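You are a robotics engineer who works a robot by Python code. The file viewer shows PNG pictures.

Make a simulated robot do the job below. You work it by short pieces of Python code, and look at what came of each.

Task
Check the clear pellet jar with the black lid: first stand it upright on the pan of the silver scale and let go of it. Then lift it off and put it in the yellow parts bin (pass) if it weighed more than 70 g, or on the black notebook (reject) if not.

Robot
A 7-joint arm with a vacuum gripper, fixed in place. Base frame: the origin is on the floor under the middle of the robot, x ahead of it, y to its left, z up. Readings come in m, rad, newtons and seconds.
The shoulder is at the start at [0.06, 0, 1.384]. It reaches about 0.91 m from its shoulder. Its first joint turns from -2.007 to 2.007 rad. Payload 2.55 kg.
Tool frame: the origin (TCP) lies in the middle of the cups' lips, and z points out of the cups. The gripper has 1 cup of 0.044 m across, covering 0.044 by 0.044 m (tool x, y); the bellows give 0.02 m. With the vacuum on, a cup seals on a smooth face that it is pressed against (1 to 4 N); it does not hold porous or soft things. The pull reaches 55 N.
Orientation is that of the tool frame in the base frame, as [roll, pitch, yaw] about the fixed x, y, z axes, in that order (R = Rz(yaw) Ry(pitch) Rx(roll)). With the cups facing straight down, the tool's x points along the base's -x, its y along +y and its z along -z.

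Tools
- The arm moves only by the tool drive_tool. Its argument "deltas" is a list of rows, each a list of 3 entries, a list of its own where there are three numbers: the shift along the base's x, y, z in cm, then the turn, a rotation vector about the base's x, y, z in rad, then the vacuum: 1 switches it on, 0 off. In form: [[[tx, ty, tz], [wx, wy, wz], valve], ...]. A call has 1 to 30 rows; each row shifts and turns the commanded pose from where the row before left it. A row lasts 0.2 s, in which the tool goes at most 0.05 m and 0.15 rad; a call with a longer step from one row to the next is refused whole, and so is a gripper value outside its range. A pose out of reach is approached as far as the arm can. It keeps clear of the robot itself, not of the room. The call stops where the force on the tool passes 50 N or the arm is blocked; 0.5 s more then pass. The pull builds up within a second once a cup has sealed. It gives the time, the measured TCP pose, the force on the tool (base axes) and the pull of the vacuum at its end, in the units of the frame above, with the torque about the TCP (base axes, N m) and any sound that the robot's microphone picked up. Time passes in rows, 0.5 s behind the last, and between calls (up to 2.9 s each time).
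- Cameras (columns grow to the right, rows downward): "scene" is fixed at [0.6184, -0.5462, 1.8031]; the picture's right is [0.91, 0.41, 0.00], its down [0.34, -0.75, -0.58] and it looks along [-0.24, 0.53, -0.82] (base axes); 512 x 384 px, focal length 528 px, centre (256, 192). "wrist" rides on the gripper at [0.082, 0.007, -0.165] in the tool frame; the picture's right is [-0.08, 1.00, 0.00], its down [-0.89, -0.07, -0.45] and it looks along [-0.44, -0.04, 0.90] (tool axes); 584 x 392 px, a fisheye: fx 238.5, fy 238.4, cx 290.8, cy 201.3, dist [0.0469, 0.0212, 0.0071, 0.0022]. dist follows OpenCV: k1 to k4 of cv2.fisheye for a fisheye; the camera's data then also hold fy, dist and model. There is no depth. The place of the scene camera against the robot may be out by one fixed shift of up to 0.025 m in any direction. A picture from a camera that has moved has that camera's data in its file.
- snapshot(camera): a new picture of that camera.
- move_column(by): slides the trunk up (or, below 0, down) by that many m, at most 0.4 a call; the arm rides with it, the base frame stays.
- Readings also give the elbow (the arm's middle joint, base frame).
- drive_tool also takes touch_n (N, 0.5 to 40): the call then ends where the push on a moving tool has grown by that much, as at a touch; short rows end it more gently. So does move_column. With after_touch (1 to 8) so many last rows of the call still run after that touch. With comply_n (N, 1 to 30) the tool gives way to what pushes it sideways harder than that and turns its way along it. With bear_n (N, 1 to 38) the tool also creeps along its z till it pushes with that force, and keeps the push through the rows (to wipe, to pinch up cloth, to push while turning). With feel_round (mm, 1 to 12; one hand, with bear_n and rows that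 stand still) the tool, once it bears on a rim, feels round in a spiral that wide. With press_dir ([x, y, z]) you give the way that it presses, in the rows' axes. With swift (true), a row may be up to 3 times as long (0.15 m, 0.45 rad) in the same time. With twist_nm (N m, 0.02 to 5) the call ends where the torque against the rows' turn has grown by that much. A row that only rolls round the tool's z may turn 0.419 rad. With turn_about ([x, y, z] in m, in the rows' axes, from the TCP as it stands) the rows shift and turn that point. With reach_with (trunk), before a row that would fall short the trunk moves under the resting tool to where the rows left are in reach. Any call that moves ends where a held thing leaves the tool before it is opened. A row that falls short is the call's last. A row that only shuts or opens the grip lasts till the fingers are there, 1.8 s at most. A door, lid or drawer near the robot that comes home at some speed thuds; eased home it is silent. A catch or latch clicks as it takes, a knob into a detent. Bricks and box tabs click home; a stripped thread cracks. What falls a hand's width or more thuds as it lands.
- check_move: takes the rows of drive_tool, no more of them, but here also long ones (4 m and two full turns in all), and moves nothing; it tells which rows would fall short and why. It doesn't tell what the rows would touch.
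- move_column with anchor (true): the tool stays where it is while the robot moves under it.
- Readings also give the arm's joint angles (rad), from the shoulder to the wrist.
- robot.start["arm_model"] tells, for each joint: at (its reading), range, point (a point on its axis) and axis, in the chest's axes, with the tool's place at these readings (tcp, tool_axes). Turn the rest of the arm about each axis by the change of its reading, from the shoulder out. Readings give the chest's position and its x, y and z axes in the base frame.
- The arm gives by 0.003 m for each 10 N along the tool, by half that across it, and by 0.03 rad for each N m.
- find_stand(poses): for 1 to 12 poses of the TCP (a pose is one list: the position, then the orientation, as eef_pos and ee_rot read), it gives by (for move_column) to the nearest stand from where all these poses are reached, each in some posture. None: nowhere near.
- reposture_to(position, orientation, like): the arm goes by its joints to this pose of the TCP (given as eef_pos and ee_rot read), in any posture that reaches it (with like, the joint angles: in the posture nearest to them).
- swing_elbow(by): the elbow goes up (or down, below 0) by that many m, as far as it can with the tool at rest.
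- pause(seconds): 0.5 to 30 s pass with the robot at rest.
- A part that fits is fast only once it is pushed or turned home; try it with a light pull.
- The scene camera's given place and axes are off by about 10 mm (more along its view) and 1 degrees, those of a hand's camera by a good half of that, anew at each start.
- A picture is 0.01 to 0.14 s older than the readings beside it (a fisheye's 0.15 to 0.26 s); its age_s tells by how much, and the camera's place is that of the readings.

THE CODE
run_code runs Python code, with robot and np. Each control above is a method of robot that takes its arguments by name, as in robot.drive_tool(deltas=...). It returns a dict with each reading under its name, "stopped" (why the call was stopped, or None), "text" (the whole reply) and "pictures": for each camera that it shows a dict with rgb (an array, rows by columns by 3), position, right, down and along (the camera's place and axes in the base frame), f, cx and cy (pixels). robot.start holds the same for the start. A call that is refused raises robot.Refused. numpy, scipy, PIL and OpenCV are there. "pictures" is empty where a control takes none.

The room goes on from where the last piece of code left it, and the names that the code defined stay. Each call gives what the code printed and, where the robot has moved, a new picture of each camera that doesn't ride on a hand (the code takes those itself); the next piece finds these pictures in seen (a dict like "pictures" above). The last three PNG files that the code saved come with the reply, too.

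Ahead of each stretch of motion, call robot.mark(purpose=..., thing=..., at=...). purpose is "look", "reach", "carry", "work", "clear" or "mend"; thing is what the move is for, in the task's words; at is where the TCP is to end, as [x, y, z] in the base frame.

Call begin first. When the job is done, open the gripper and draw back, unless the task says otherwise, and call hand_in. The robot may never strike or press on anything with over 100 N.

Request:
begin()

```text
The code runs in /workdir/runs/start0.
clock: 0.0
eef_pos: [0.331, -0.2203, 1.264]
ee_rot: [3.141, 0.001, -3.141]
ft_force: [0.6, -0.3, -0.8]
wrist_torque: [-0.02, -0.06, -0.03]
pull: 0.2
joint angles: [0.684, 0.171, -0.11, 2.136, 0.0, 0.944, -0.682]
elbow: [0.1178, -0.0457, 1.693]
trunk travel left (down, up): [-0.936, 0.054]
chest position: [0.0003, -0.0001, 1.3841]
chest axes: [[1.0, -0.0004, -0.0002], [0.0004, 1.0, -0.0004], [0.0002, 0.0004, 1.0]]
at 0 s; pictures: scene
```

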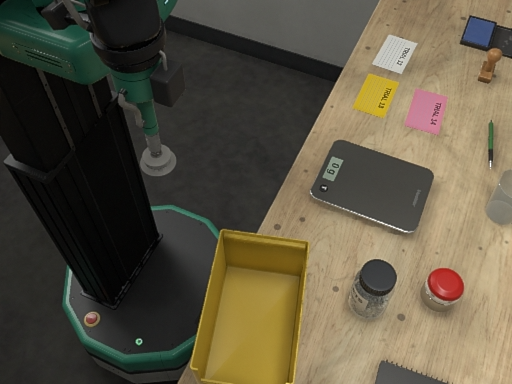

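```python
import numpy as np, cv2
from PIL import Image
print({k:v for k,v in robot.start.items() if k not in('pictures',)})
s=robot.snapshot(camera='scene'); w=robot.snapshot(camera='wrist')
S0=s['pictures']['scene']; W0=w['pictures']['wrist']
for p in (S0,W0): print({k:v for k,v in p.items() if k!='rgb'})
Image.fromarray(S0['rgb']).resize((1536,1152),Image.LANCZOS).save('s.png')
Image.fromarray(W0['rgb']).resize((1168,784),Image.LANCZOS).save('w.png')
```

```text
{'stopped': None, 'text': 'clock: 0.0\neef_pos: [0.331, -0.2203, 1.264]\nee_rot: [3.141, 0.001, -3.141]\nft_force: [0.6, -0.3, -0.8]\nwrist_torque: [-0.02, -0.06, -0.03]\npull: 0.2\njoint angles: [0.684, 0.171, -0.11, 2.136, 0.0, 0.944, -0.682]\nelbow: [0.1178, -0.0457, 1.693]\ntrunk travel left (down, up): [-0.936, 0.054]\nchest position: [0.0003, -0.0001, 1.3841]\nchest axes: [[1.0, -0.0004, -0.0002], [0.0004, 1.0, -0.0004], [0.0002, 0.0004, 1.0]]', 'clock': 0.0, 'eef_pos': [0.331, -0.2203, 1.264], 'ee_rot': [3.141, 0.001, -3.141], 'ft_force': [0.6, -0.3, -0.8], 'wrist_torque': [-0.02, -0.06, -0.03], 'pull': 0.2, 'joint angles': [0.684, 0.171, -0.11, 2.136, 0.0, 0.944, -0.682], 'elbow': [0.1178, -0.0457, 1.693], 'trunk travel left (down, up)': [-0.936, 0.054], 'chest position': [0.0003, -0.0001, 1.3841], 'chest axes': [[1.0, -0.0004, -0.0002], [0.0004, 1.0, -0.0004], [0.0002, 0.0004, 1.0]], 'arm_model': {'at': [0.68347, 0.17087, -0.1103, 2.13646, 0.0, 0.9444, -0.68312], 'range': [[-1.95477, 1.95477], [-0.31416, 2.70526], [-0.45379, 1.65806], [0.03491, 2.56563], [-2.86234, 2.86234], [-2.00713, 0.95993], [-3.00197, 3.00197]], 'point': [[0.0598, -0.0005, -0.0998], [0.0598, -0.0005, 0.0002], [0.0804, -0.0174, 0.1548], [0.1154, -0.046, 0.3092], [0.1953, -0.111, 0.2789], [0.3304, -0.221, 0.1528], [0.3304, -0.221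, 0.0828]], 'axis': [[0.0002, 0.0004, -1.0], [0.6315, 0.7753, 0.0004], [0.6315, 0.7753, 0.0004], [0.6315, 0.7753, 0.0004], [0.6283, -0.5115, -0.5862], [0.6315, 0.7754, 0.0004], [0.0002, 0.0003, -1.0]], 'slides': [False, False, False, False, False, False, False], 'tcp': [0.3304, -0.221, -0.1202], 'tool_axes': [[-1.0, 0.0005, -0.0002], [0.0005, 1.0, 0.0003], [0.0002, 0.0003, -1.0]]}}
{'position': array([ 0.6184, -0.5462,  1.8031]), 'right': array([0.9122, 0.4098, 0.    ]), 'down': array([ 0.335 , -0.7456, -0.576 ]), 'along': array([-0.2361,  0.5254, -0.8174]), 'f': 527.5, 'cx': 256.0, 'cy': 192.0, 'age_s': 0.1}
{'position': array([ 0.2477, -0.2132,  1.4294]), 'right': array([ 7.950e-02,  9.968e-01, -3.000e-04]), 'down': array([ 0.8926, -0.071 ,  0.4452]), 'along': array([ 0.4438, -0.0356, -0.8954]), 'f': 238.5, 'cx': 290.8, 'cy': 201.3, 'fy': 238.4, 'dist': array([0.0469, 0.0212, 0.0071, 0.0022]), 'model': 'fisheye', 'age_s': 0.211}
at 0 s; pictures: s.png, w.png
```

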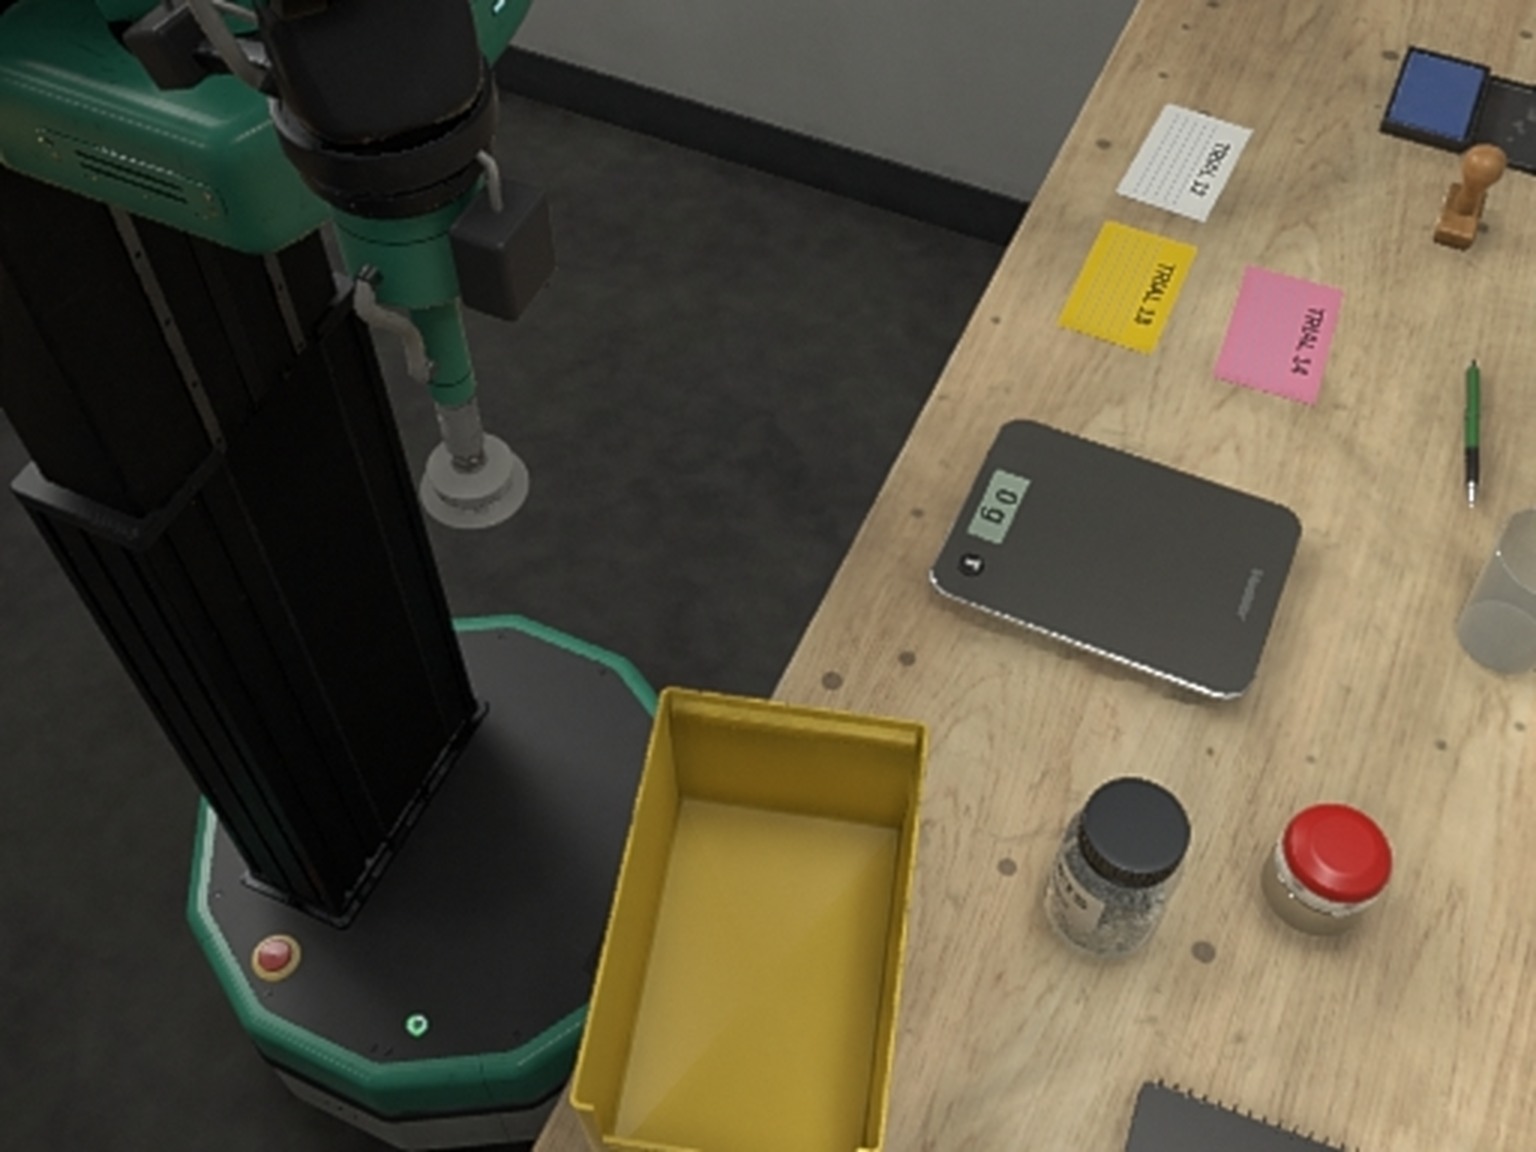

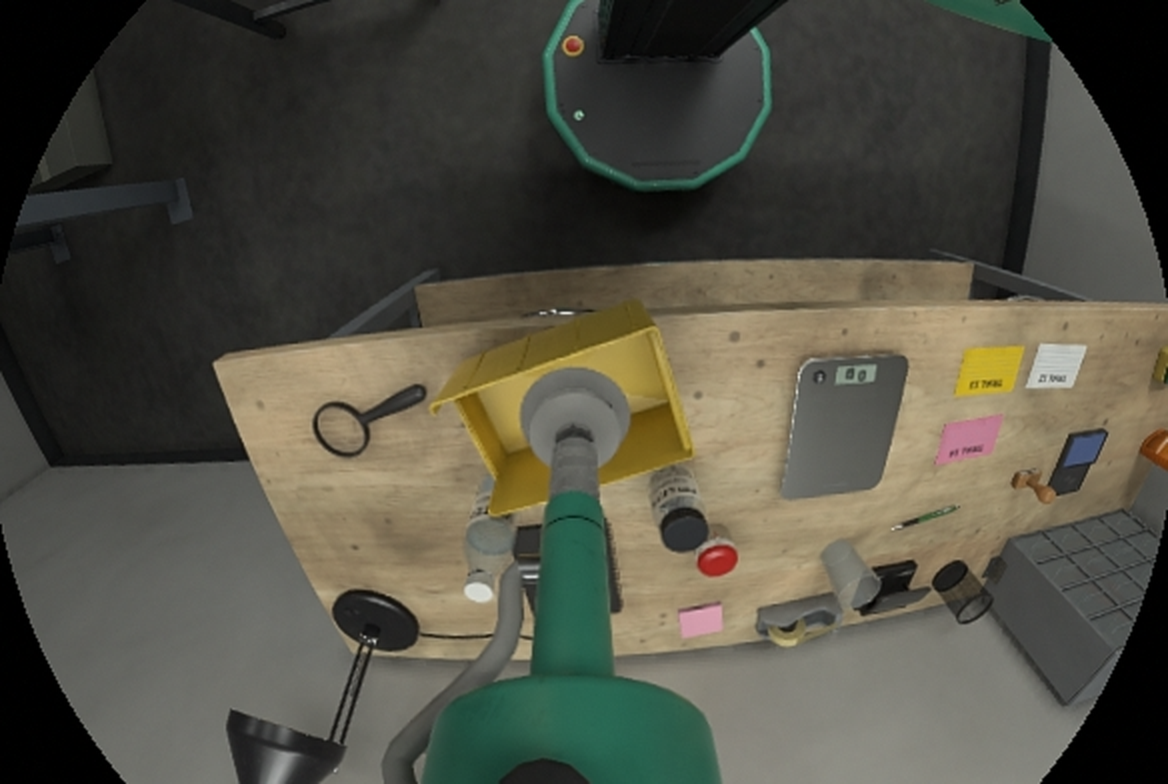

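```python
def ray(p,u,v):
    if p.get('model')=='fisheye':
        K=np.array([[p['f'],0,p['cx']],[0,p['fy'],p['cy']],[0,0,1.]])
        xd=(u-p['cx'])/p['f']; yd=(v-p['cy'])/p['fy']; td=np.hypot(xd,yd); t=td; k=p['dist']
        for _ in range(30):
            t-= (t*(1+k[0]*t**2+k[1]*t**4+k[2]*t**6+k[3]*t**8)-td)/(1+3*k[0]*t**2+5*k[1]*t**4+7*k[2]*t**6+9*k[3]*t**8)
        d=np.array([xd/td*np.sin(t),yd/td*np.sin(t),np.cos(t)])
    else: d=np.array([(u-p['cx'])/p['f'],(v-p['cy'])/p['f'],1.])
    d=d[0]*p['right']+d[1]*p['down']+d[2]*p['along']
    return np.array(p['position']),d/np.linalg.norm(d)
def proj(p,X):
    d=np.array(X)-p['position']; x,y,z=d@p['right'],d@p['down'],d@p['along']
    if p.get('model')=='fisheye':
        r=np.hypot(x,y); t=np.arctan2(r,z); k=p['dist']; td=t*(1+k[0]*t**2+k[1]*t**4+k[2]*t**6+k[3]*t**8)
        return np.array([p['cx']+p['f']*td*x/r,p['cy']+p['fy']*td*y/r]).T
    return np.array([p['cx']+p['f']*x/z,p['cy']+p['f']*y/z]).T
def tri(*rays):
    A=np.zeros((3,3));b=np.zeros(3)
    for o,d in rays:
        M=np.eye(3)-np.outer(d,d);A+=M;b+=M@o
    X=np.linalg.solve(A,b)
    return X,[np.linalg.norm(np.cross(X-o,d)) for o,d in rays]
def onz(p,u,v,z):
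    o,d=ray(p,u,v); return o+d*(z-o[2])/d[2]
def crop(p,box,k,name):
    Image.fromarray(p['rgb']).crop(box).resize(((box[2]-box[0])*k,(box[3]-box[1])*k),Image.BICUBIC).save(name)
np.set_printoptions(precision=4,suppress=True)
pts={'lid':((1136,826),(683,530)),'red':((1338,850),(717,559)),'tare':((971,565),(820,377)),'disp':((999,507),(856,374)),
'knot1':((832,681),(734,337)),'knot2':((907,659),(761,364)),'knot3':((917,513),(845,332)),
'pinkA':((1214,375),(947,424)),'pinkB':((1314,404),(936,465)),'yelA':((1060,324),(964,348)),'yelB':((1152,353),(955,397)),
'binA':((664,689),(638,300)),'binB':((927,724),(693,455)),'pentip':((1471,505),(891,531))}
for n,(a,b) in pts.items():
    print(n,*tri(ray(S0,(a[0]+.5)/3-.5,(a[1]+.5)/3-.5),ray(W0,(b[0]+.5)/2-.5,(b[1]+.5)/2-.5)))
print('tcp proj',proj(S0,robot.start['eef_pos'])*3+1, proj(W0,robot.start['eef_pos'])*2+.5)
crop(W0,(200,140,400,340),6,'w.png'); crop(S0,(290,120,512,384),5,'s.png'); crop(W0,(350,140,560,340),6,'w2.png')
```

```text
lid [ 0.6399 -0.1158  1.0081] [np.float64(0.009322522456556251), np.float64(0.009322522456556261)]
red [ 0.7543 -0.0513  0.952 ] [np.float64(0.00912541207265615), np.float64(0.009125412072655985)]
tare [0.4862 0.0686 0.9316] [np.float64(0.008751369686869745), np.float64(0.008751369686869756)]
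disp [0.4869 0.1236 0.9287] [np.float64(0.009979894027703861), np.float64(0.009979894027703795)]
knot1 [ 0.4328 -0.0454  0.9206] [np.float64(0.007200227983642791), np.float64(0.007200227983642812)]
knot2 [ 0.4708 -0.0073  0.9158] [np.float64(0.007451934654165887), np.float64(0.00745193465416574)]
knot3 [0.4342 0.1047 0.9173] [np.float64(0.009434150660704837), np.float64(0.009434150660704778)]
pinkA [0.5917 0.3274 0.9041] [np.float64(0.011082943692289089), np.float64(0.01108294369228881)]
pinkB [0.6675 0.3305 0.9037] [np.float64(0.010679842637151413), np.float64(0.010679842637151321)]
yelA [0.4688 0.327  0.9036] [np.float64(0.01398591254068821), np.float64(0.013985912540688173)]
yelB [0.543  0.324  0.9095] [np.float64(0.01167213743398176), np.float64(0.011672137433981848)]
binA [ 0.3628 -0.159   1.0268] [np.float64(0.017410116234238448), np.float64(0.01741011623423842)]
binB [ 0.5154 -0.1157  1.0339] [np.float64(0.007961466894051899), np.float64(0.007961466894051963)]
pentip [0.7894 0.2735 0.912 ] [np.float64(0.010936224057724122), np.float64(0.010936224057723928)]
tcp proj [469.5793 510.0712] [581.0568 406.2429]
at 0 s; pictures: w.png, s.png, w2.png
```

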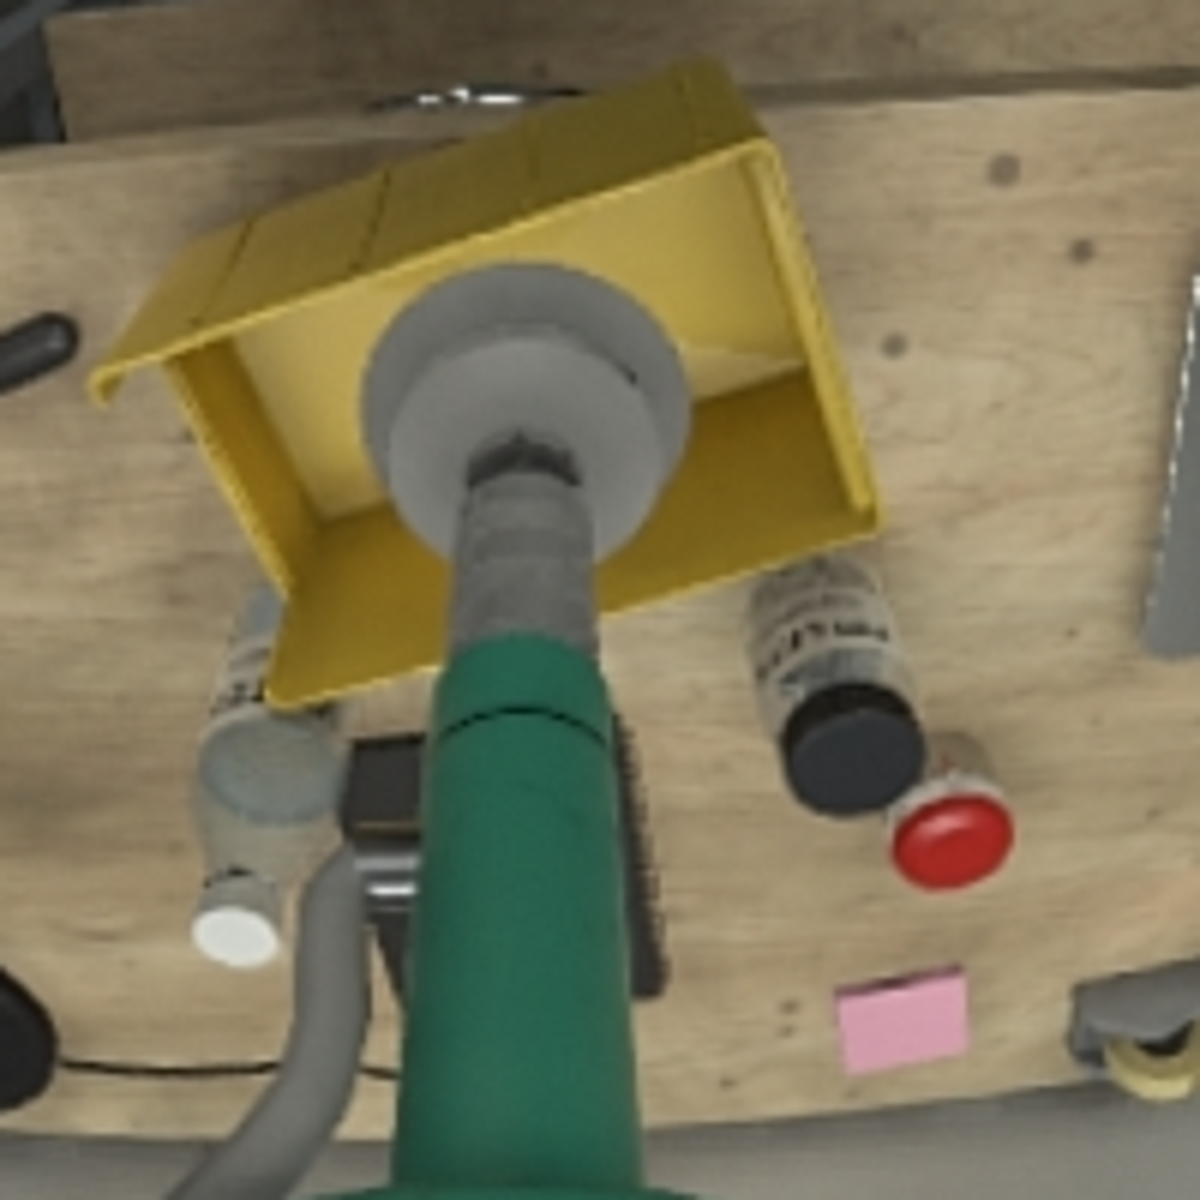

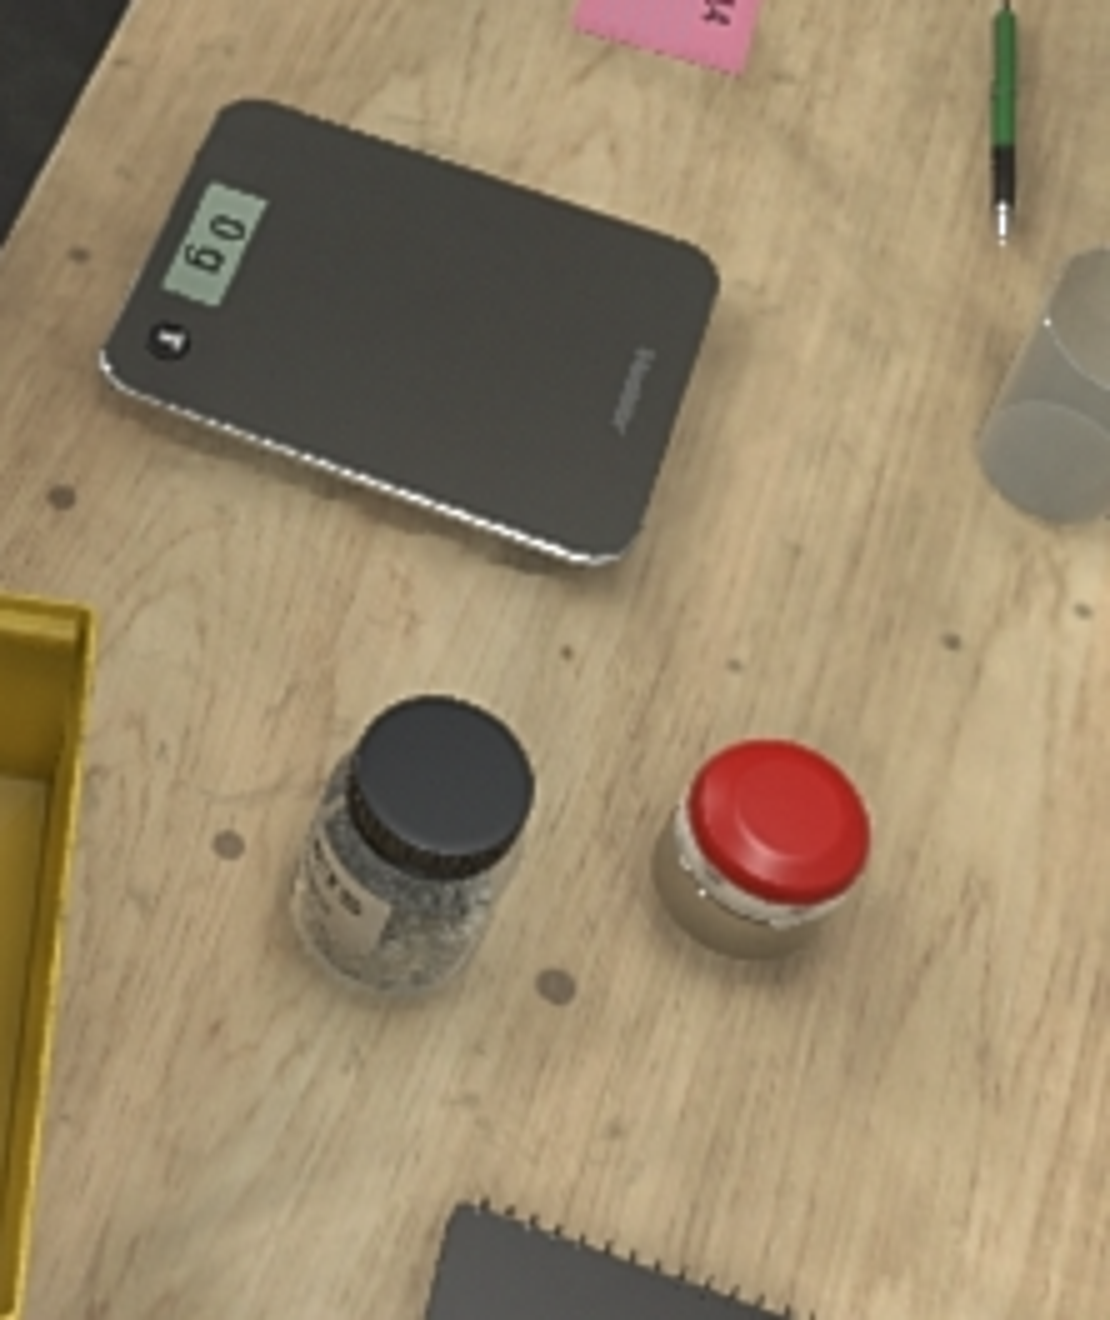

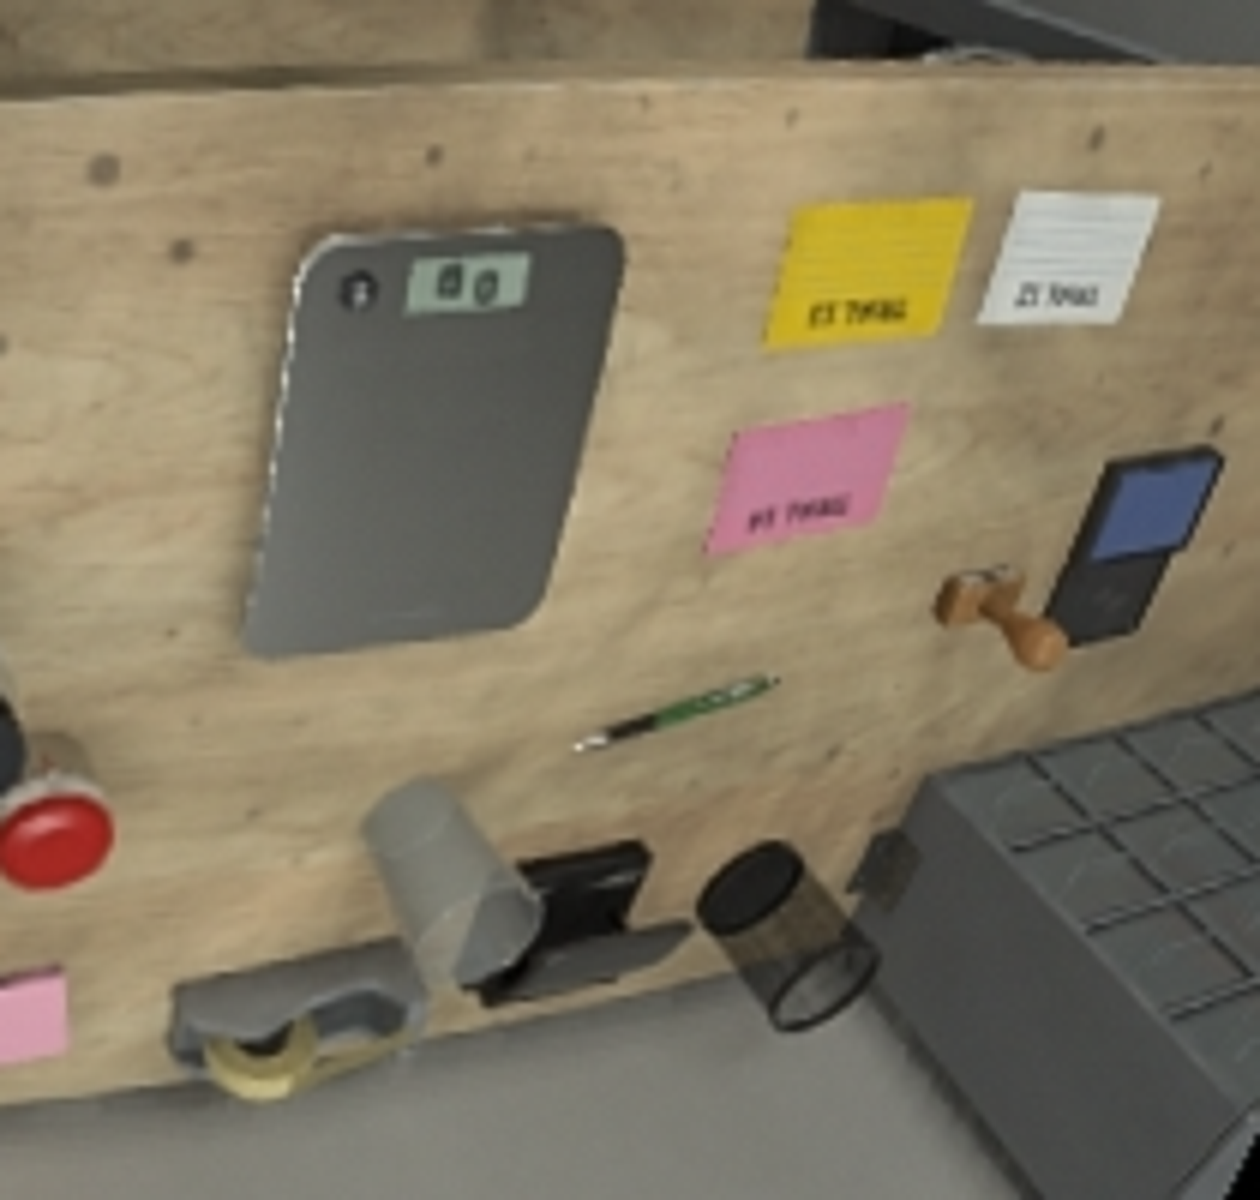

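```python
crop(S0,(130,130,190,190),16,'a.png'); crop(W0,(250,170,330,250),12,'b.png')
def ortho(p,z,x0=0.35,x1=1.0,y0=-0.5,y1=0.55,res=0.001):
    xs=np.arange(x1,x0,-res); ys=np.arange(y1,y0,-res)
    X,Y=np.meshgrid(xs,ys,indexing='ij'); P=np.stack([X.ravel(),Y.ravel(),np.full(X.size,z)],1)
    uv=proj(p,P).reshape(X.shape+(2,)).astype(np.float32)
    return cv2.remap(p['rgb'],uv[...,0],uv[...,1],cv2.INTER_CUBIC)
Image.fromarray(np.vstack([ortho(S0,.91),ortho(W0,.91)])).save('o.png')
z=[0,0,0]
print(robot.check_move(deltas=[[[30.9,10.4,-11],z,0],[[0,0,-15],z,0],[[0,0,8],z,0],[[-4,24,0],z,0],[[0,0,-6],z,0],[[0,0,15],z,0],[[-13,-38,0],z,0],[[0,0,-17],z,0]])['text'])
```

```text
would fall short: row 1, 2, 3, 4, 6, 7 (row 1: joint 6 at its end (1 is at the shoulder); short by 0.118 m and 0.0 rad; another posture of the arm reaches the last pose; with reach_with the robot looks for a place from which the rows are in reach)
at 0 s; pictures: scene, a.png, b.png, o.png
```

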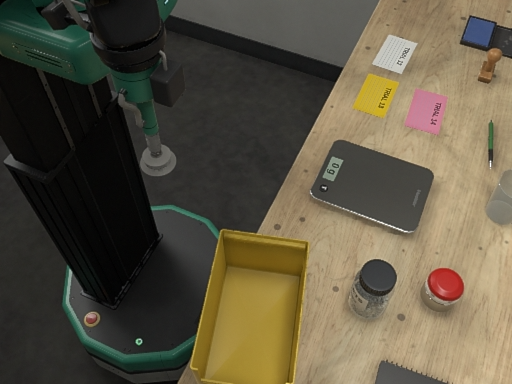

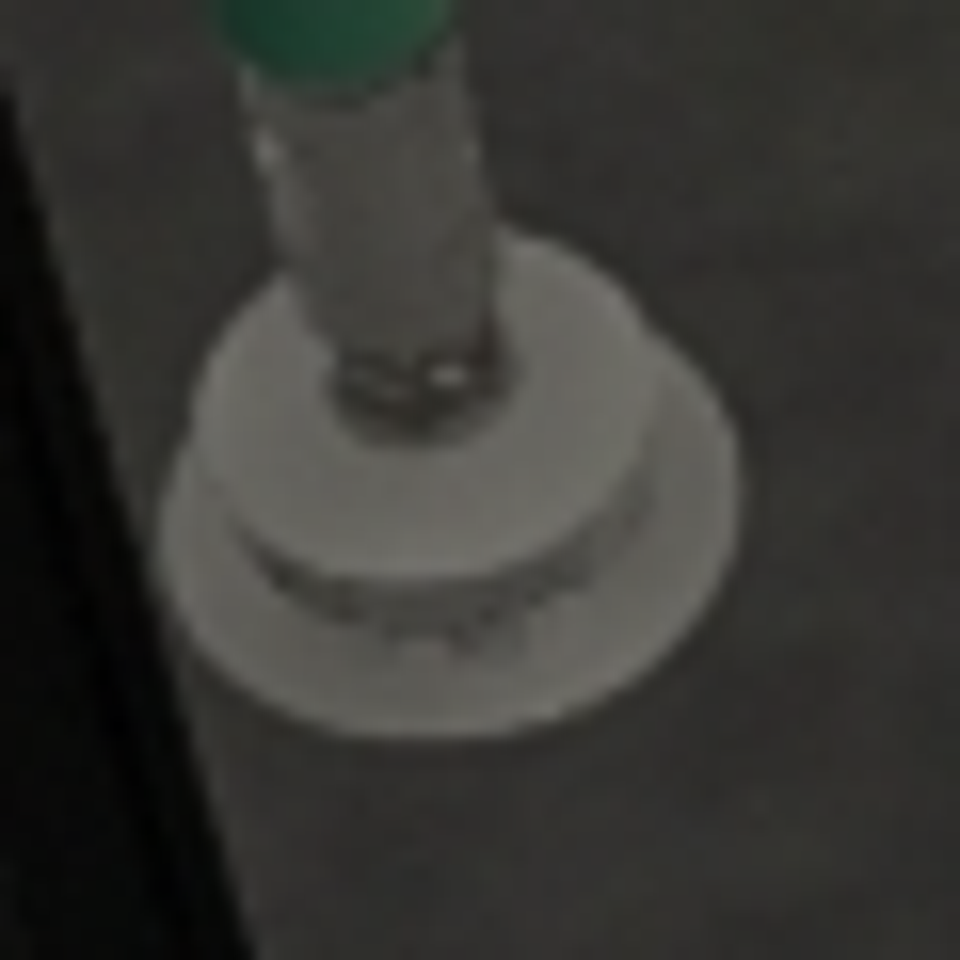

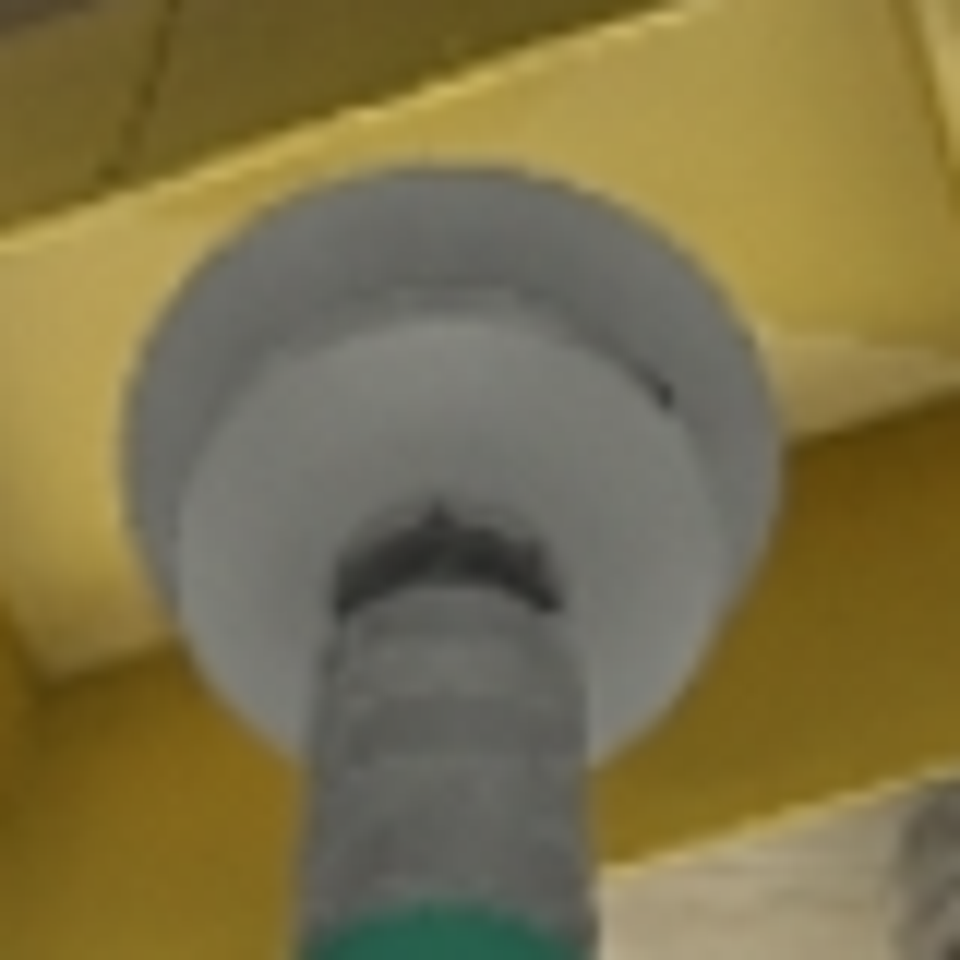

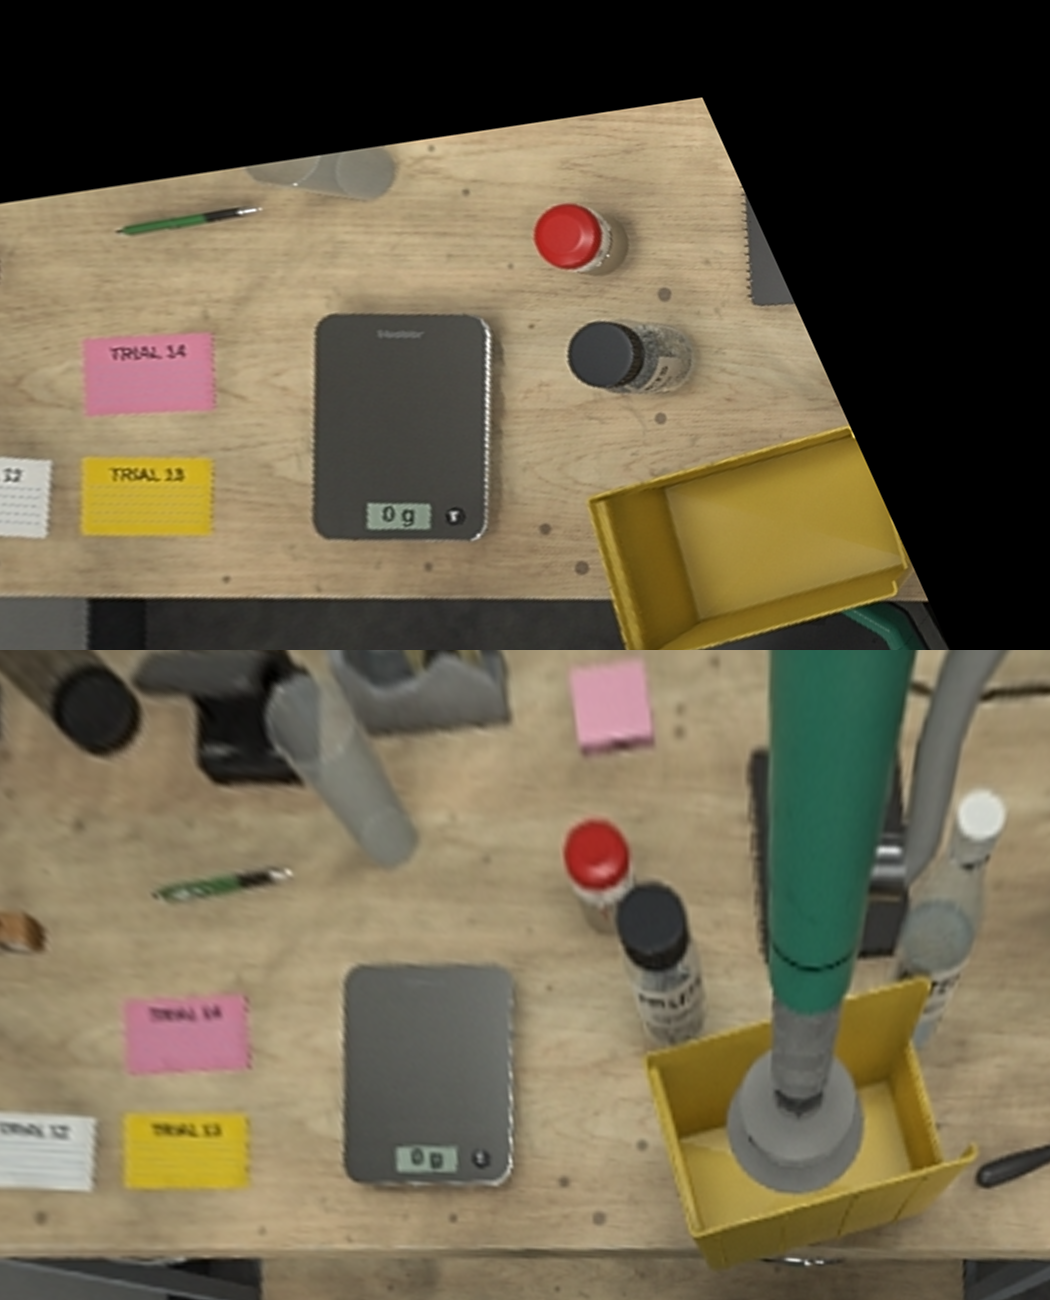

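```python
from scipy.optimize import least_squares
from scipy.spatial.transform import Rotation as Rot
def Rof(r): return Rot.from_euler('xyz',r['ee_rot']).as_matrix()
def adj(p,e):
    # e: shift (camera axes) and turn (camera axes)
    A=np.stack([p['right'],p['down'],p['along']],1); B=A@Rot.from_rotvec(e[3:]).as_matrix()
    q=dict(p); q['position']=p['position']+A@e[:3]; q['right'],q['down'],q['along']=B.T; return q
def o2px(p,c,r,z=.91): return proj(p,[1.0-r*.001,.55-c*.001,z])
M=[((582,568),(599,568)),((545,529),(564,532)),((428,567),(453,568)),((82,458),(125,464)),((213,458),(247,463)),((212,535),(248,539)),((82,535),(124,539)),
((83,339),(125,350)),((213,333),(246,344)),((215,410),(251,420)),((86,416),(128,425)),((466,192),(486,209)),((531,326),(555,337))]
feat=[]  # (kind, [(view,uv)])
views={'S':S0,'W0':W0}
for a,b in M: feat.append(['T',{'S':o2px(S0,*a),'W0':o2px(W0,*b)}])
def cp(box,k,x,y): return np.array([box[0]+(x+.5)/k-.5,box[1]+(y+.5)/k-.5])
sb=(290,120)
feat+= [['lid',{'S':cp(sb,5,444,777),'W0':cp((200,140),6,857,763)}],['red',{'S':cp(sb,5,782,812),'W0':cp((200,140),6,955,845)}],
['tare',{'S':cp(sb,5,169,340),'W0':cp((350,140),6,358,290)}],['disp',{'S':cp(sb,5,215,245),'W0':cp((350,140),6,468,284)}],
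['binB',{'S':cp(sb,5,95,606),'W0':cp((200,140),6,884,530)}],['binA',{'S':cp((0,0),3,663,688),'W0':cp((200,140),6,772,140)}]]
known=[('S',np.array(robot.start['eef_pos'])+[0,0,.001],cp((130,130),16,450,514)),('W0',np.array(robot.start['eef_pos'])+[0,0,.001],cp((250,170),12,453,470))]
def ba():
    def cams(x): return {k:adj(v,x[:6] if k=='S' else x[6:12]) for k,v in views.items()}
    X0=[tri(*[ray(views[k],*uv) for k,uv in f[1].items()])[0] for f in feat]
    def res(x):
        C=cams(x); r=[x[:3]/[.014,.014,.018],x[3:6]/.014,x[6:9]/.005,x[9:12]/.009]
        for i,f in enumerate(feat):
            X=x[13+3*i:16+3*i]
            for k,uv in f[1].items(): r.append((proj(C[k],X)-uv)/.5)
            if f[0]=='T': r.append([(X[2]-x[12])/.0005])
        for k,X,uv in known: r.append((proj(C[k],X)-uv)/.7)
        return np.concatenate(r)
    s=least_squares(res,np.concatenate([np.zeros(12),[.91]]+X0),loss='soft_l1',x_scale=.01)
    sd=np.sqrt(np.diag(np.linalg.inv(s.jac.T@s.jac)))
    x=s.x; print('scene',x[:6],'wrist',x[6:12],'table',x[12],sd[12],'rms',np.sqrt(np.mean(s.fun**2)),'max',abs(s.fun).max())
    out={}
    for i,f in enumerate(feat):
        if f[0]!='T': out[f[0]]=x[13+3*i:16+3*i]; print(f[0],x[13+3*i:16+3*i],sd[13+3*i:16+3*i])
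    return x[:6],x[6:12],x[12],out
eS,eW,zT,P=ba()
dn=[np.pi,0,np.pi]
for q in ([.64,-.116,1.008],[.64,-.116,1.05],[.74,-.27,1.02],[.59,-.17,1.10]):
    print(q,robot.find_stand(poses=[q+dn])['text'])
    print(robot.check_move(deltas=[[list((np.array(q)-robot.start['eef_pos'])*100),z,0]])['text'])
```

```text
scene [-0.0042  0.0034  0.0221 -0.0076 -0.0026 -0.0009] wrist [ 0.0017 -0.0041 -0.006   0.0006  0.0032  0.0014] table 0.9040756090064204 0.014867535312015592 rms 0.4182885496759669 max 2.7363477615670035
lid [ 0.6349 -0.1176  1.0098] [0.0125 0.0053 0.0109]
red [ 0.7452 -0.0543  0.9565] [0.0172 0.008  0.0132]
tare [0.4816 0.0699 0.9215] [0.0075 0.012  0.0141]
disp [0.4822 0.1234 0.9208] [0.0077 0.0141 0.0142]
binB [ 0.5122 -0.1155  1.028 ] [0.0077 0.0048 0.0098]
binA [ 0.3711 -0.1537  1.0275] [0.0029 0.0033 0.0095]
[0.64, -0.116, 1.008] by: 0.0
every row is in reach
[0.64, -0.116, 1.05] by: None
every row is in reach
[0.74, -0.27, 1.02] by: None
would fall short: row 1 (row 1: joint 3, 6 at its end (1 is at the shoulder); short by 0.216 m and 0.017 rad; no clear posture reaches the last pose from here; with reach_with the robot looks for a place from which the rows are in reach)
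[0.59, -0.17, 1.1] by: 0.0
every row is in reach
at 0 s; pictures: scene
```

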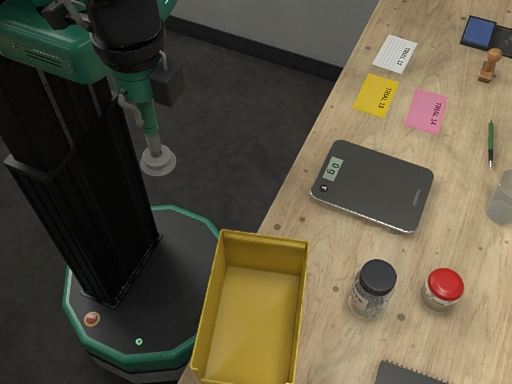

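```python
def rows_for(pts,valve,vmax=0.04,rot=None,n=None):
    # pts: dense polyline; eased speed; rot: rotation vector along the polyline (same length)
    pts=np.array(pts,float); s=np.r_[0,np.cumsum(np.linalg.norm(np.diff(pts,axis=0),axis=1))]
    if n is None: n=max(3,int(np.ceil(s[-1]*1.5/vmax)))
    t=np.linspace(0,1,n+1); u=(3*t**2-2*t**3)*s[-1]
    Q=np.stack([np.interp(u,s,pts[:,i]) for i in range(3)],1)
    Rr=np.zeros_like(Q) if rot is None else np.stack([np.interp(u,s,np.array(rot,float)[:,i]) for i in range(3)],1)
    return [[(d*100).tolist(),w.tolist(),valve] for d,w in zip(np.diff(Q,axis=0),np.diff(Rr,axis=0))]
def bez(*c,m=100):
    from math import comb
    c=np.array(c,float); t=np.linspace(0,1,m)[:,None]; k=len(c)-1
    return sum(comb(k,i)*t**i*(1-t)**(k-i)*c[i] for i in range(k+1))
p0=np.array(robot.start['eef_pos']); H=np.array([.585,-.172,1.10])
rows=rows_for([p0,H],0,.045)
c=robot.check_move(deltas=rows)['text']; print(c)
if 'every row' in c:
    robot.mark(purpose='reach',thing='clear pellet jar with the black lid',at=H.tolist())
    r=robot.drive_tool(deltas=rows); print(r['text'])
    w=robot.snapshot(camera='wrist'); W1=w['pictures']['wrist']; S1=robot.snapshot(camera='scene')['pictures']['scene']; r1=r
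    print(w['text'],W1['position'])
    Image.fromarray(W1['rgb']).resize((1168,784),Image.LANCZOS).save('w.png')
    Image.fromarray(np.vstack([ortho(S0,.91),ortho(W1,.91)])).save('o.png')
    crop(W1,(250,150,390,260),8,'b.png')
```

```text
every row is in reach
clock: 3.5
eef_pos: [0.5845, -0.1735, 1.0977]
ee_rot: [-3.141, 0.001, -3.141]
ft_force: [-0.2, 0.6, 0.6]
wrist_torque: [0.01, -0.02, -0.03]
pull: 0.1
joint angles: [0.321, 0.993, -0.079, 1.312, 0.0, 0.913, -0.319]
elbow: [0.3247, -0.0864, 1.5365]
joints allow a turn about the tool's z of: [3.316, -2.618]
trunk travel left (down, up): [-0.936, 0.054]
chest position: [0.003, -0.0004, 1.3846]
chest axes: [[1.0, 0.0, -0.0015], [0.0, 1.0, -0.0003], [0.0015, 0.0003, 1.0]]
taken [ 0.5016 -0.166   1.2638]
at 3 s; pictures: scene, w.png, o.png, b.png
```

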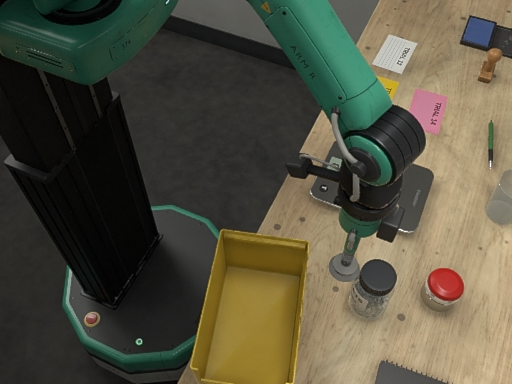

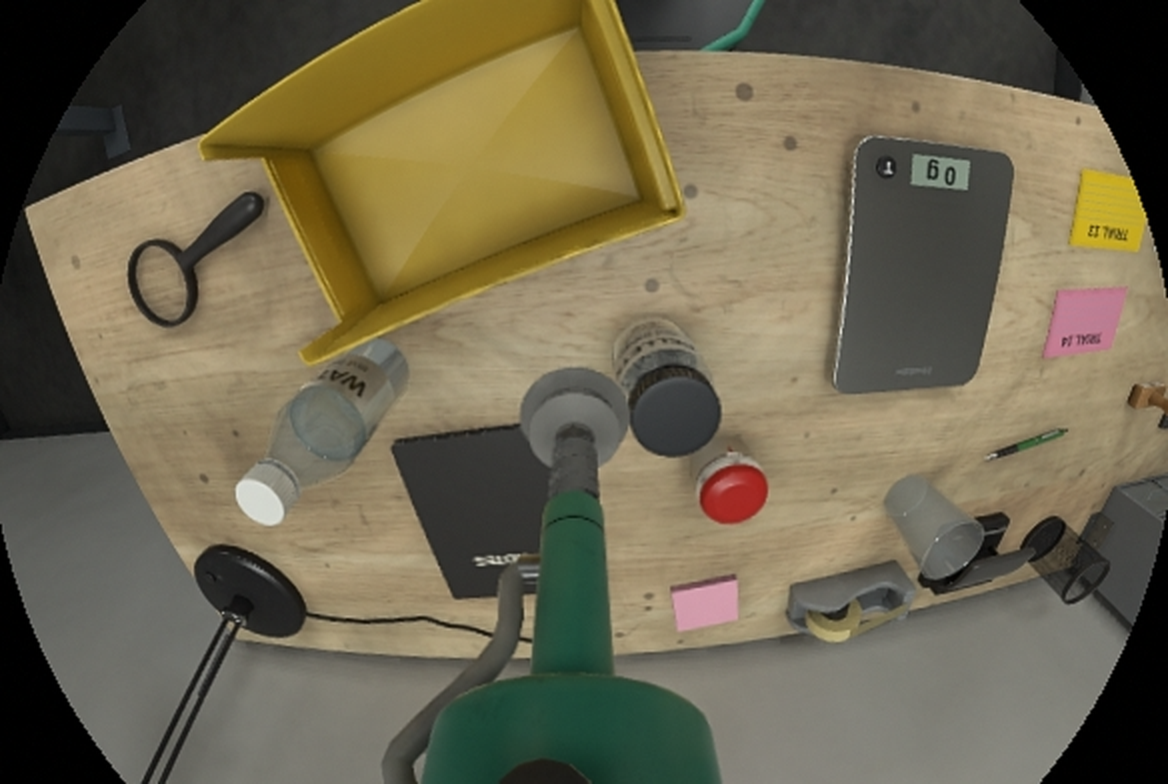

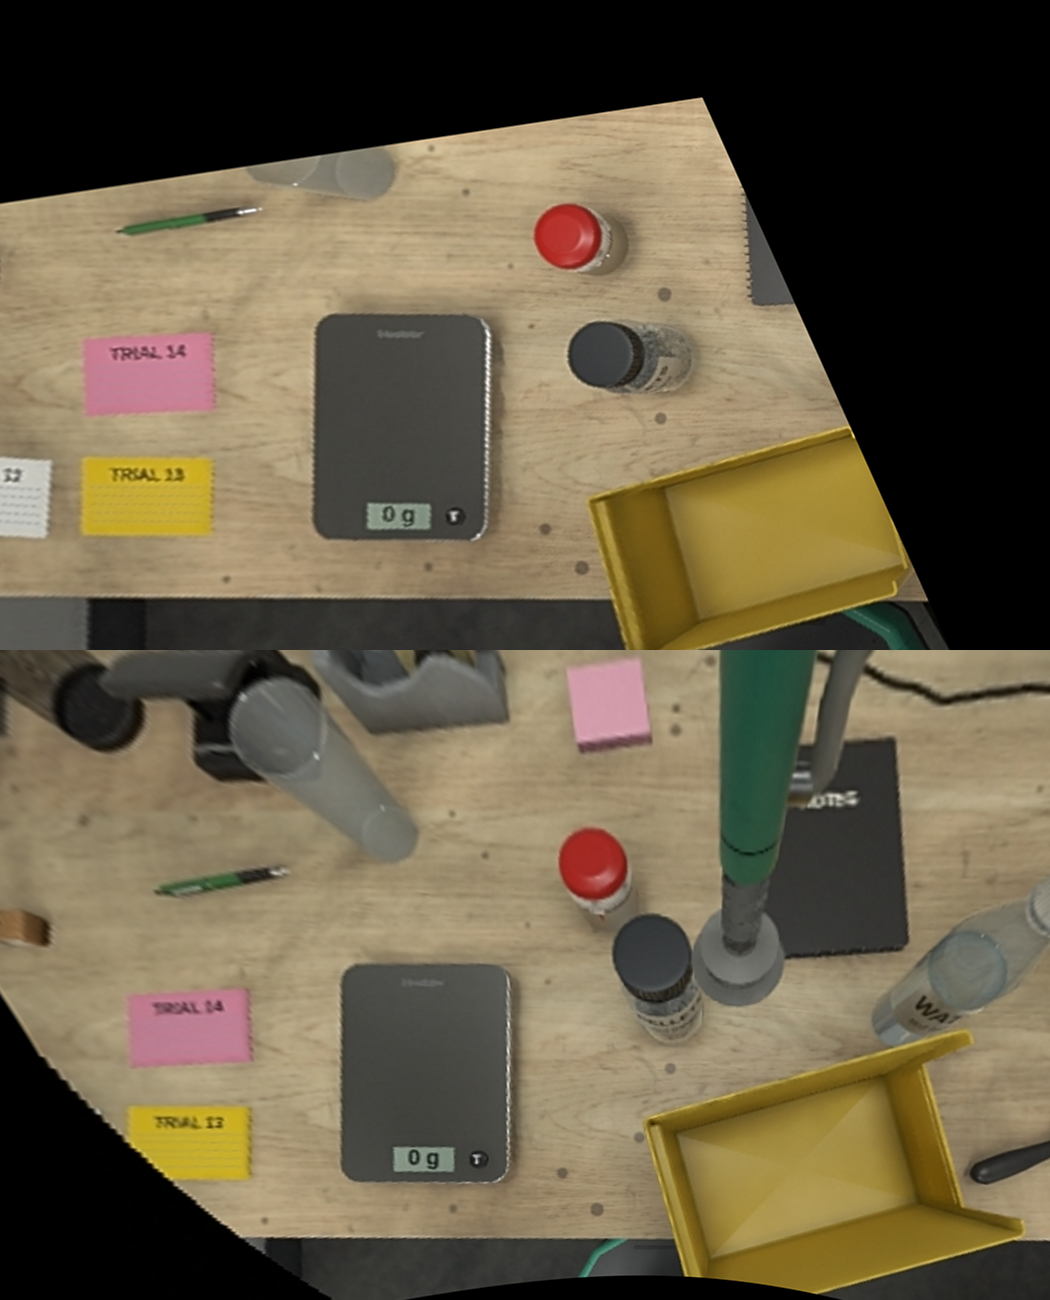

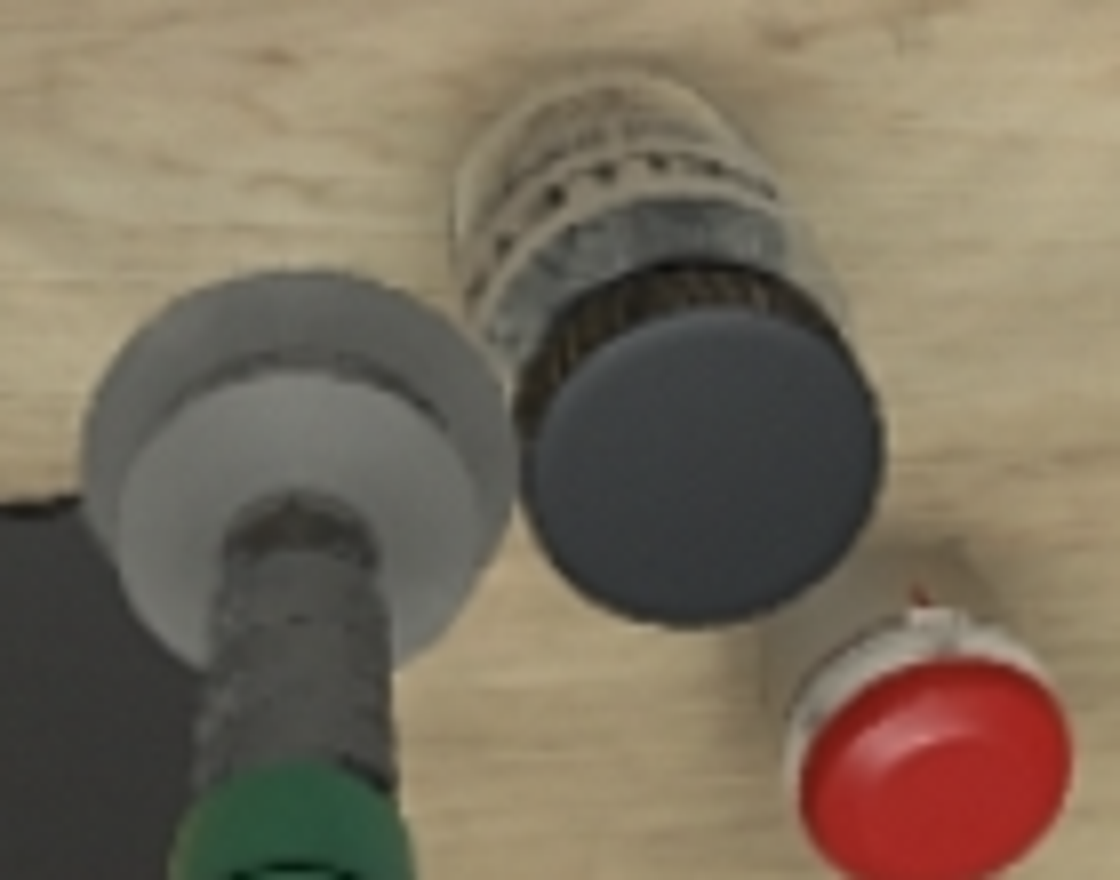

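```python
views['W1']=W1
M1=[(597,559),(562,523),(452,563),(128,457),(250,457),(249,529),None,(129,346),(248,339),(252,410),(132,417),(485,205),(555,331)]
for f,m in zip(feat,M1):
    if m: f[1]['W1']=o2px(W1,*m)
F={f[0]:f[1] for f in feat if f[0]!='T'}
F['lid']['W1']=cp((250,150),8,707,468); F['red']['W1']=cp((250,150),8,942,790)
F['tare']['W1']=o2px(W1,478,510); F['disp']['W1']=o2px(W1,423.5,509); F['binB']['W1']=cp((0,0),2,685,217)
feat.append(['T',{'S':o2px(S0,660,418),'W1':o2px(W1,670,418)}])
feat.append(['T',{'W0':o2px(W0,642,495),'W1':o2px(W1,639,487)}])
feat.append(['T',{'W0':o2px(W0,680,58),'W1':o2px(W1,676,58)}])
feat.append(['binC',{'W0':cp((200,140),6,272,708),'W1':cp((0,0),2,305,362)}])
feat.append(['binD',{'W0':cp((200,140),6,90,380),'W1':cp((0,0),2,201,143)}])
feat.append(['bottle',{'W0':cp((200,140),6,236,937),'W1':cp((0,0),2,260,502)}])
known.append(('S',np.array(r1['eef_pos'])+[0,0,.001],np.array([344.3,266.8])))
eS,eW,zT,P=ba()
def circ(c,r,n=40): 
    a=np.linspace(0,2*np.pi,n); return np.array(c)+np.stack([r*np.cos(a),r*np.sin(a),0*a],1)
def overlay(p,box,k,curves,name):
    im=np.array(Image.fromarray(p['rgb']).crop(box).resize(((box[2]-box[0])*k,(box[3]-box[1])*k),Image.BICUBIC))
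    for c in curves:
        uv=(proj(p,c)-box[:2]+.5)*k-.5
        for u in uv: cv2.circle(im,(int(u[0]),int(u[1])),2,(0,255,255),-1)
    Image.fromarray(im).save(name)
cs=[circ(P['lid'],.027),circ(r1['eef_pos'],.022),circ([*P['lid'][:2],zT],.031)]
overlay(adj(S1,eS),(315,235,415,330),10,cs,'a.png'); overlay(adj(W1,eW),(250,150,390,260),8,cs,'b.png')
Image.fromarray(np.vstack([ortho(adj(S0,eS),zT),ortho(adj(W1,eW),zT)])).save('o.png')
```

```text
scene [ 0.0002  0.0037  0.0154 -0.0066 -0.0072 -0.0085] wrist [ 0.0012 -0.0047 -0.0099 -0.0007  0.0057 -0.007 ] table 0.9008437936629223 0.0025709715616161546 rms 0.622085465609611 max 4.482527327475907
lid [ 0.6372 -0.1141  1.008 ] [0.0013 0.0009 0.0024]
red [ 0.7478 -0.0501  0.9559] [0.0018 0.0013 0.003 ]
tare [0.4801 0.0738 0.9185] [0.0015 0.0022 0.0033]
disp [0.4805 0.1283 0.9178] [0.0016 0.0024 0.0033]
binB [ 0.5136 -0.1131  1.0259] [0.001  0.001  0.0023]
binA [ 0.3708 -0.1527  1.0248] [0.0011 0.0014 0.0024]
binC [ 0.5747 -0.3368  1.0271] [0.0016 0.0018 0.0033]
binD [ 0.4362 -0.3763  1.0239] [0.0013 0.0017 0.0028]
bottle [ 0.6296 -0.3509  1.0924] [0.0018 0.0018 0.0028]
at 3 s; pictures: a.png, b.png, o.png
```

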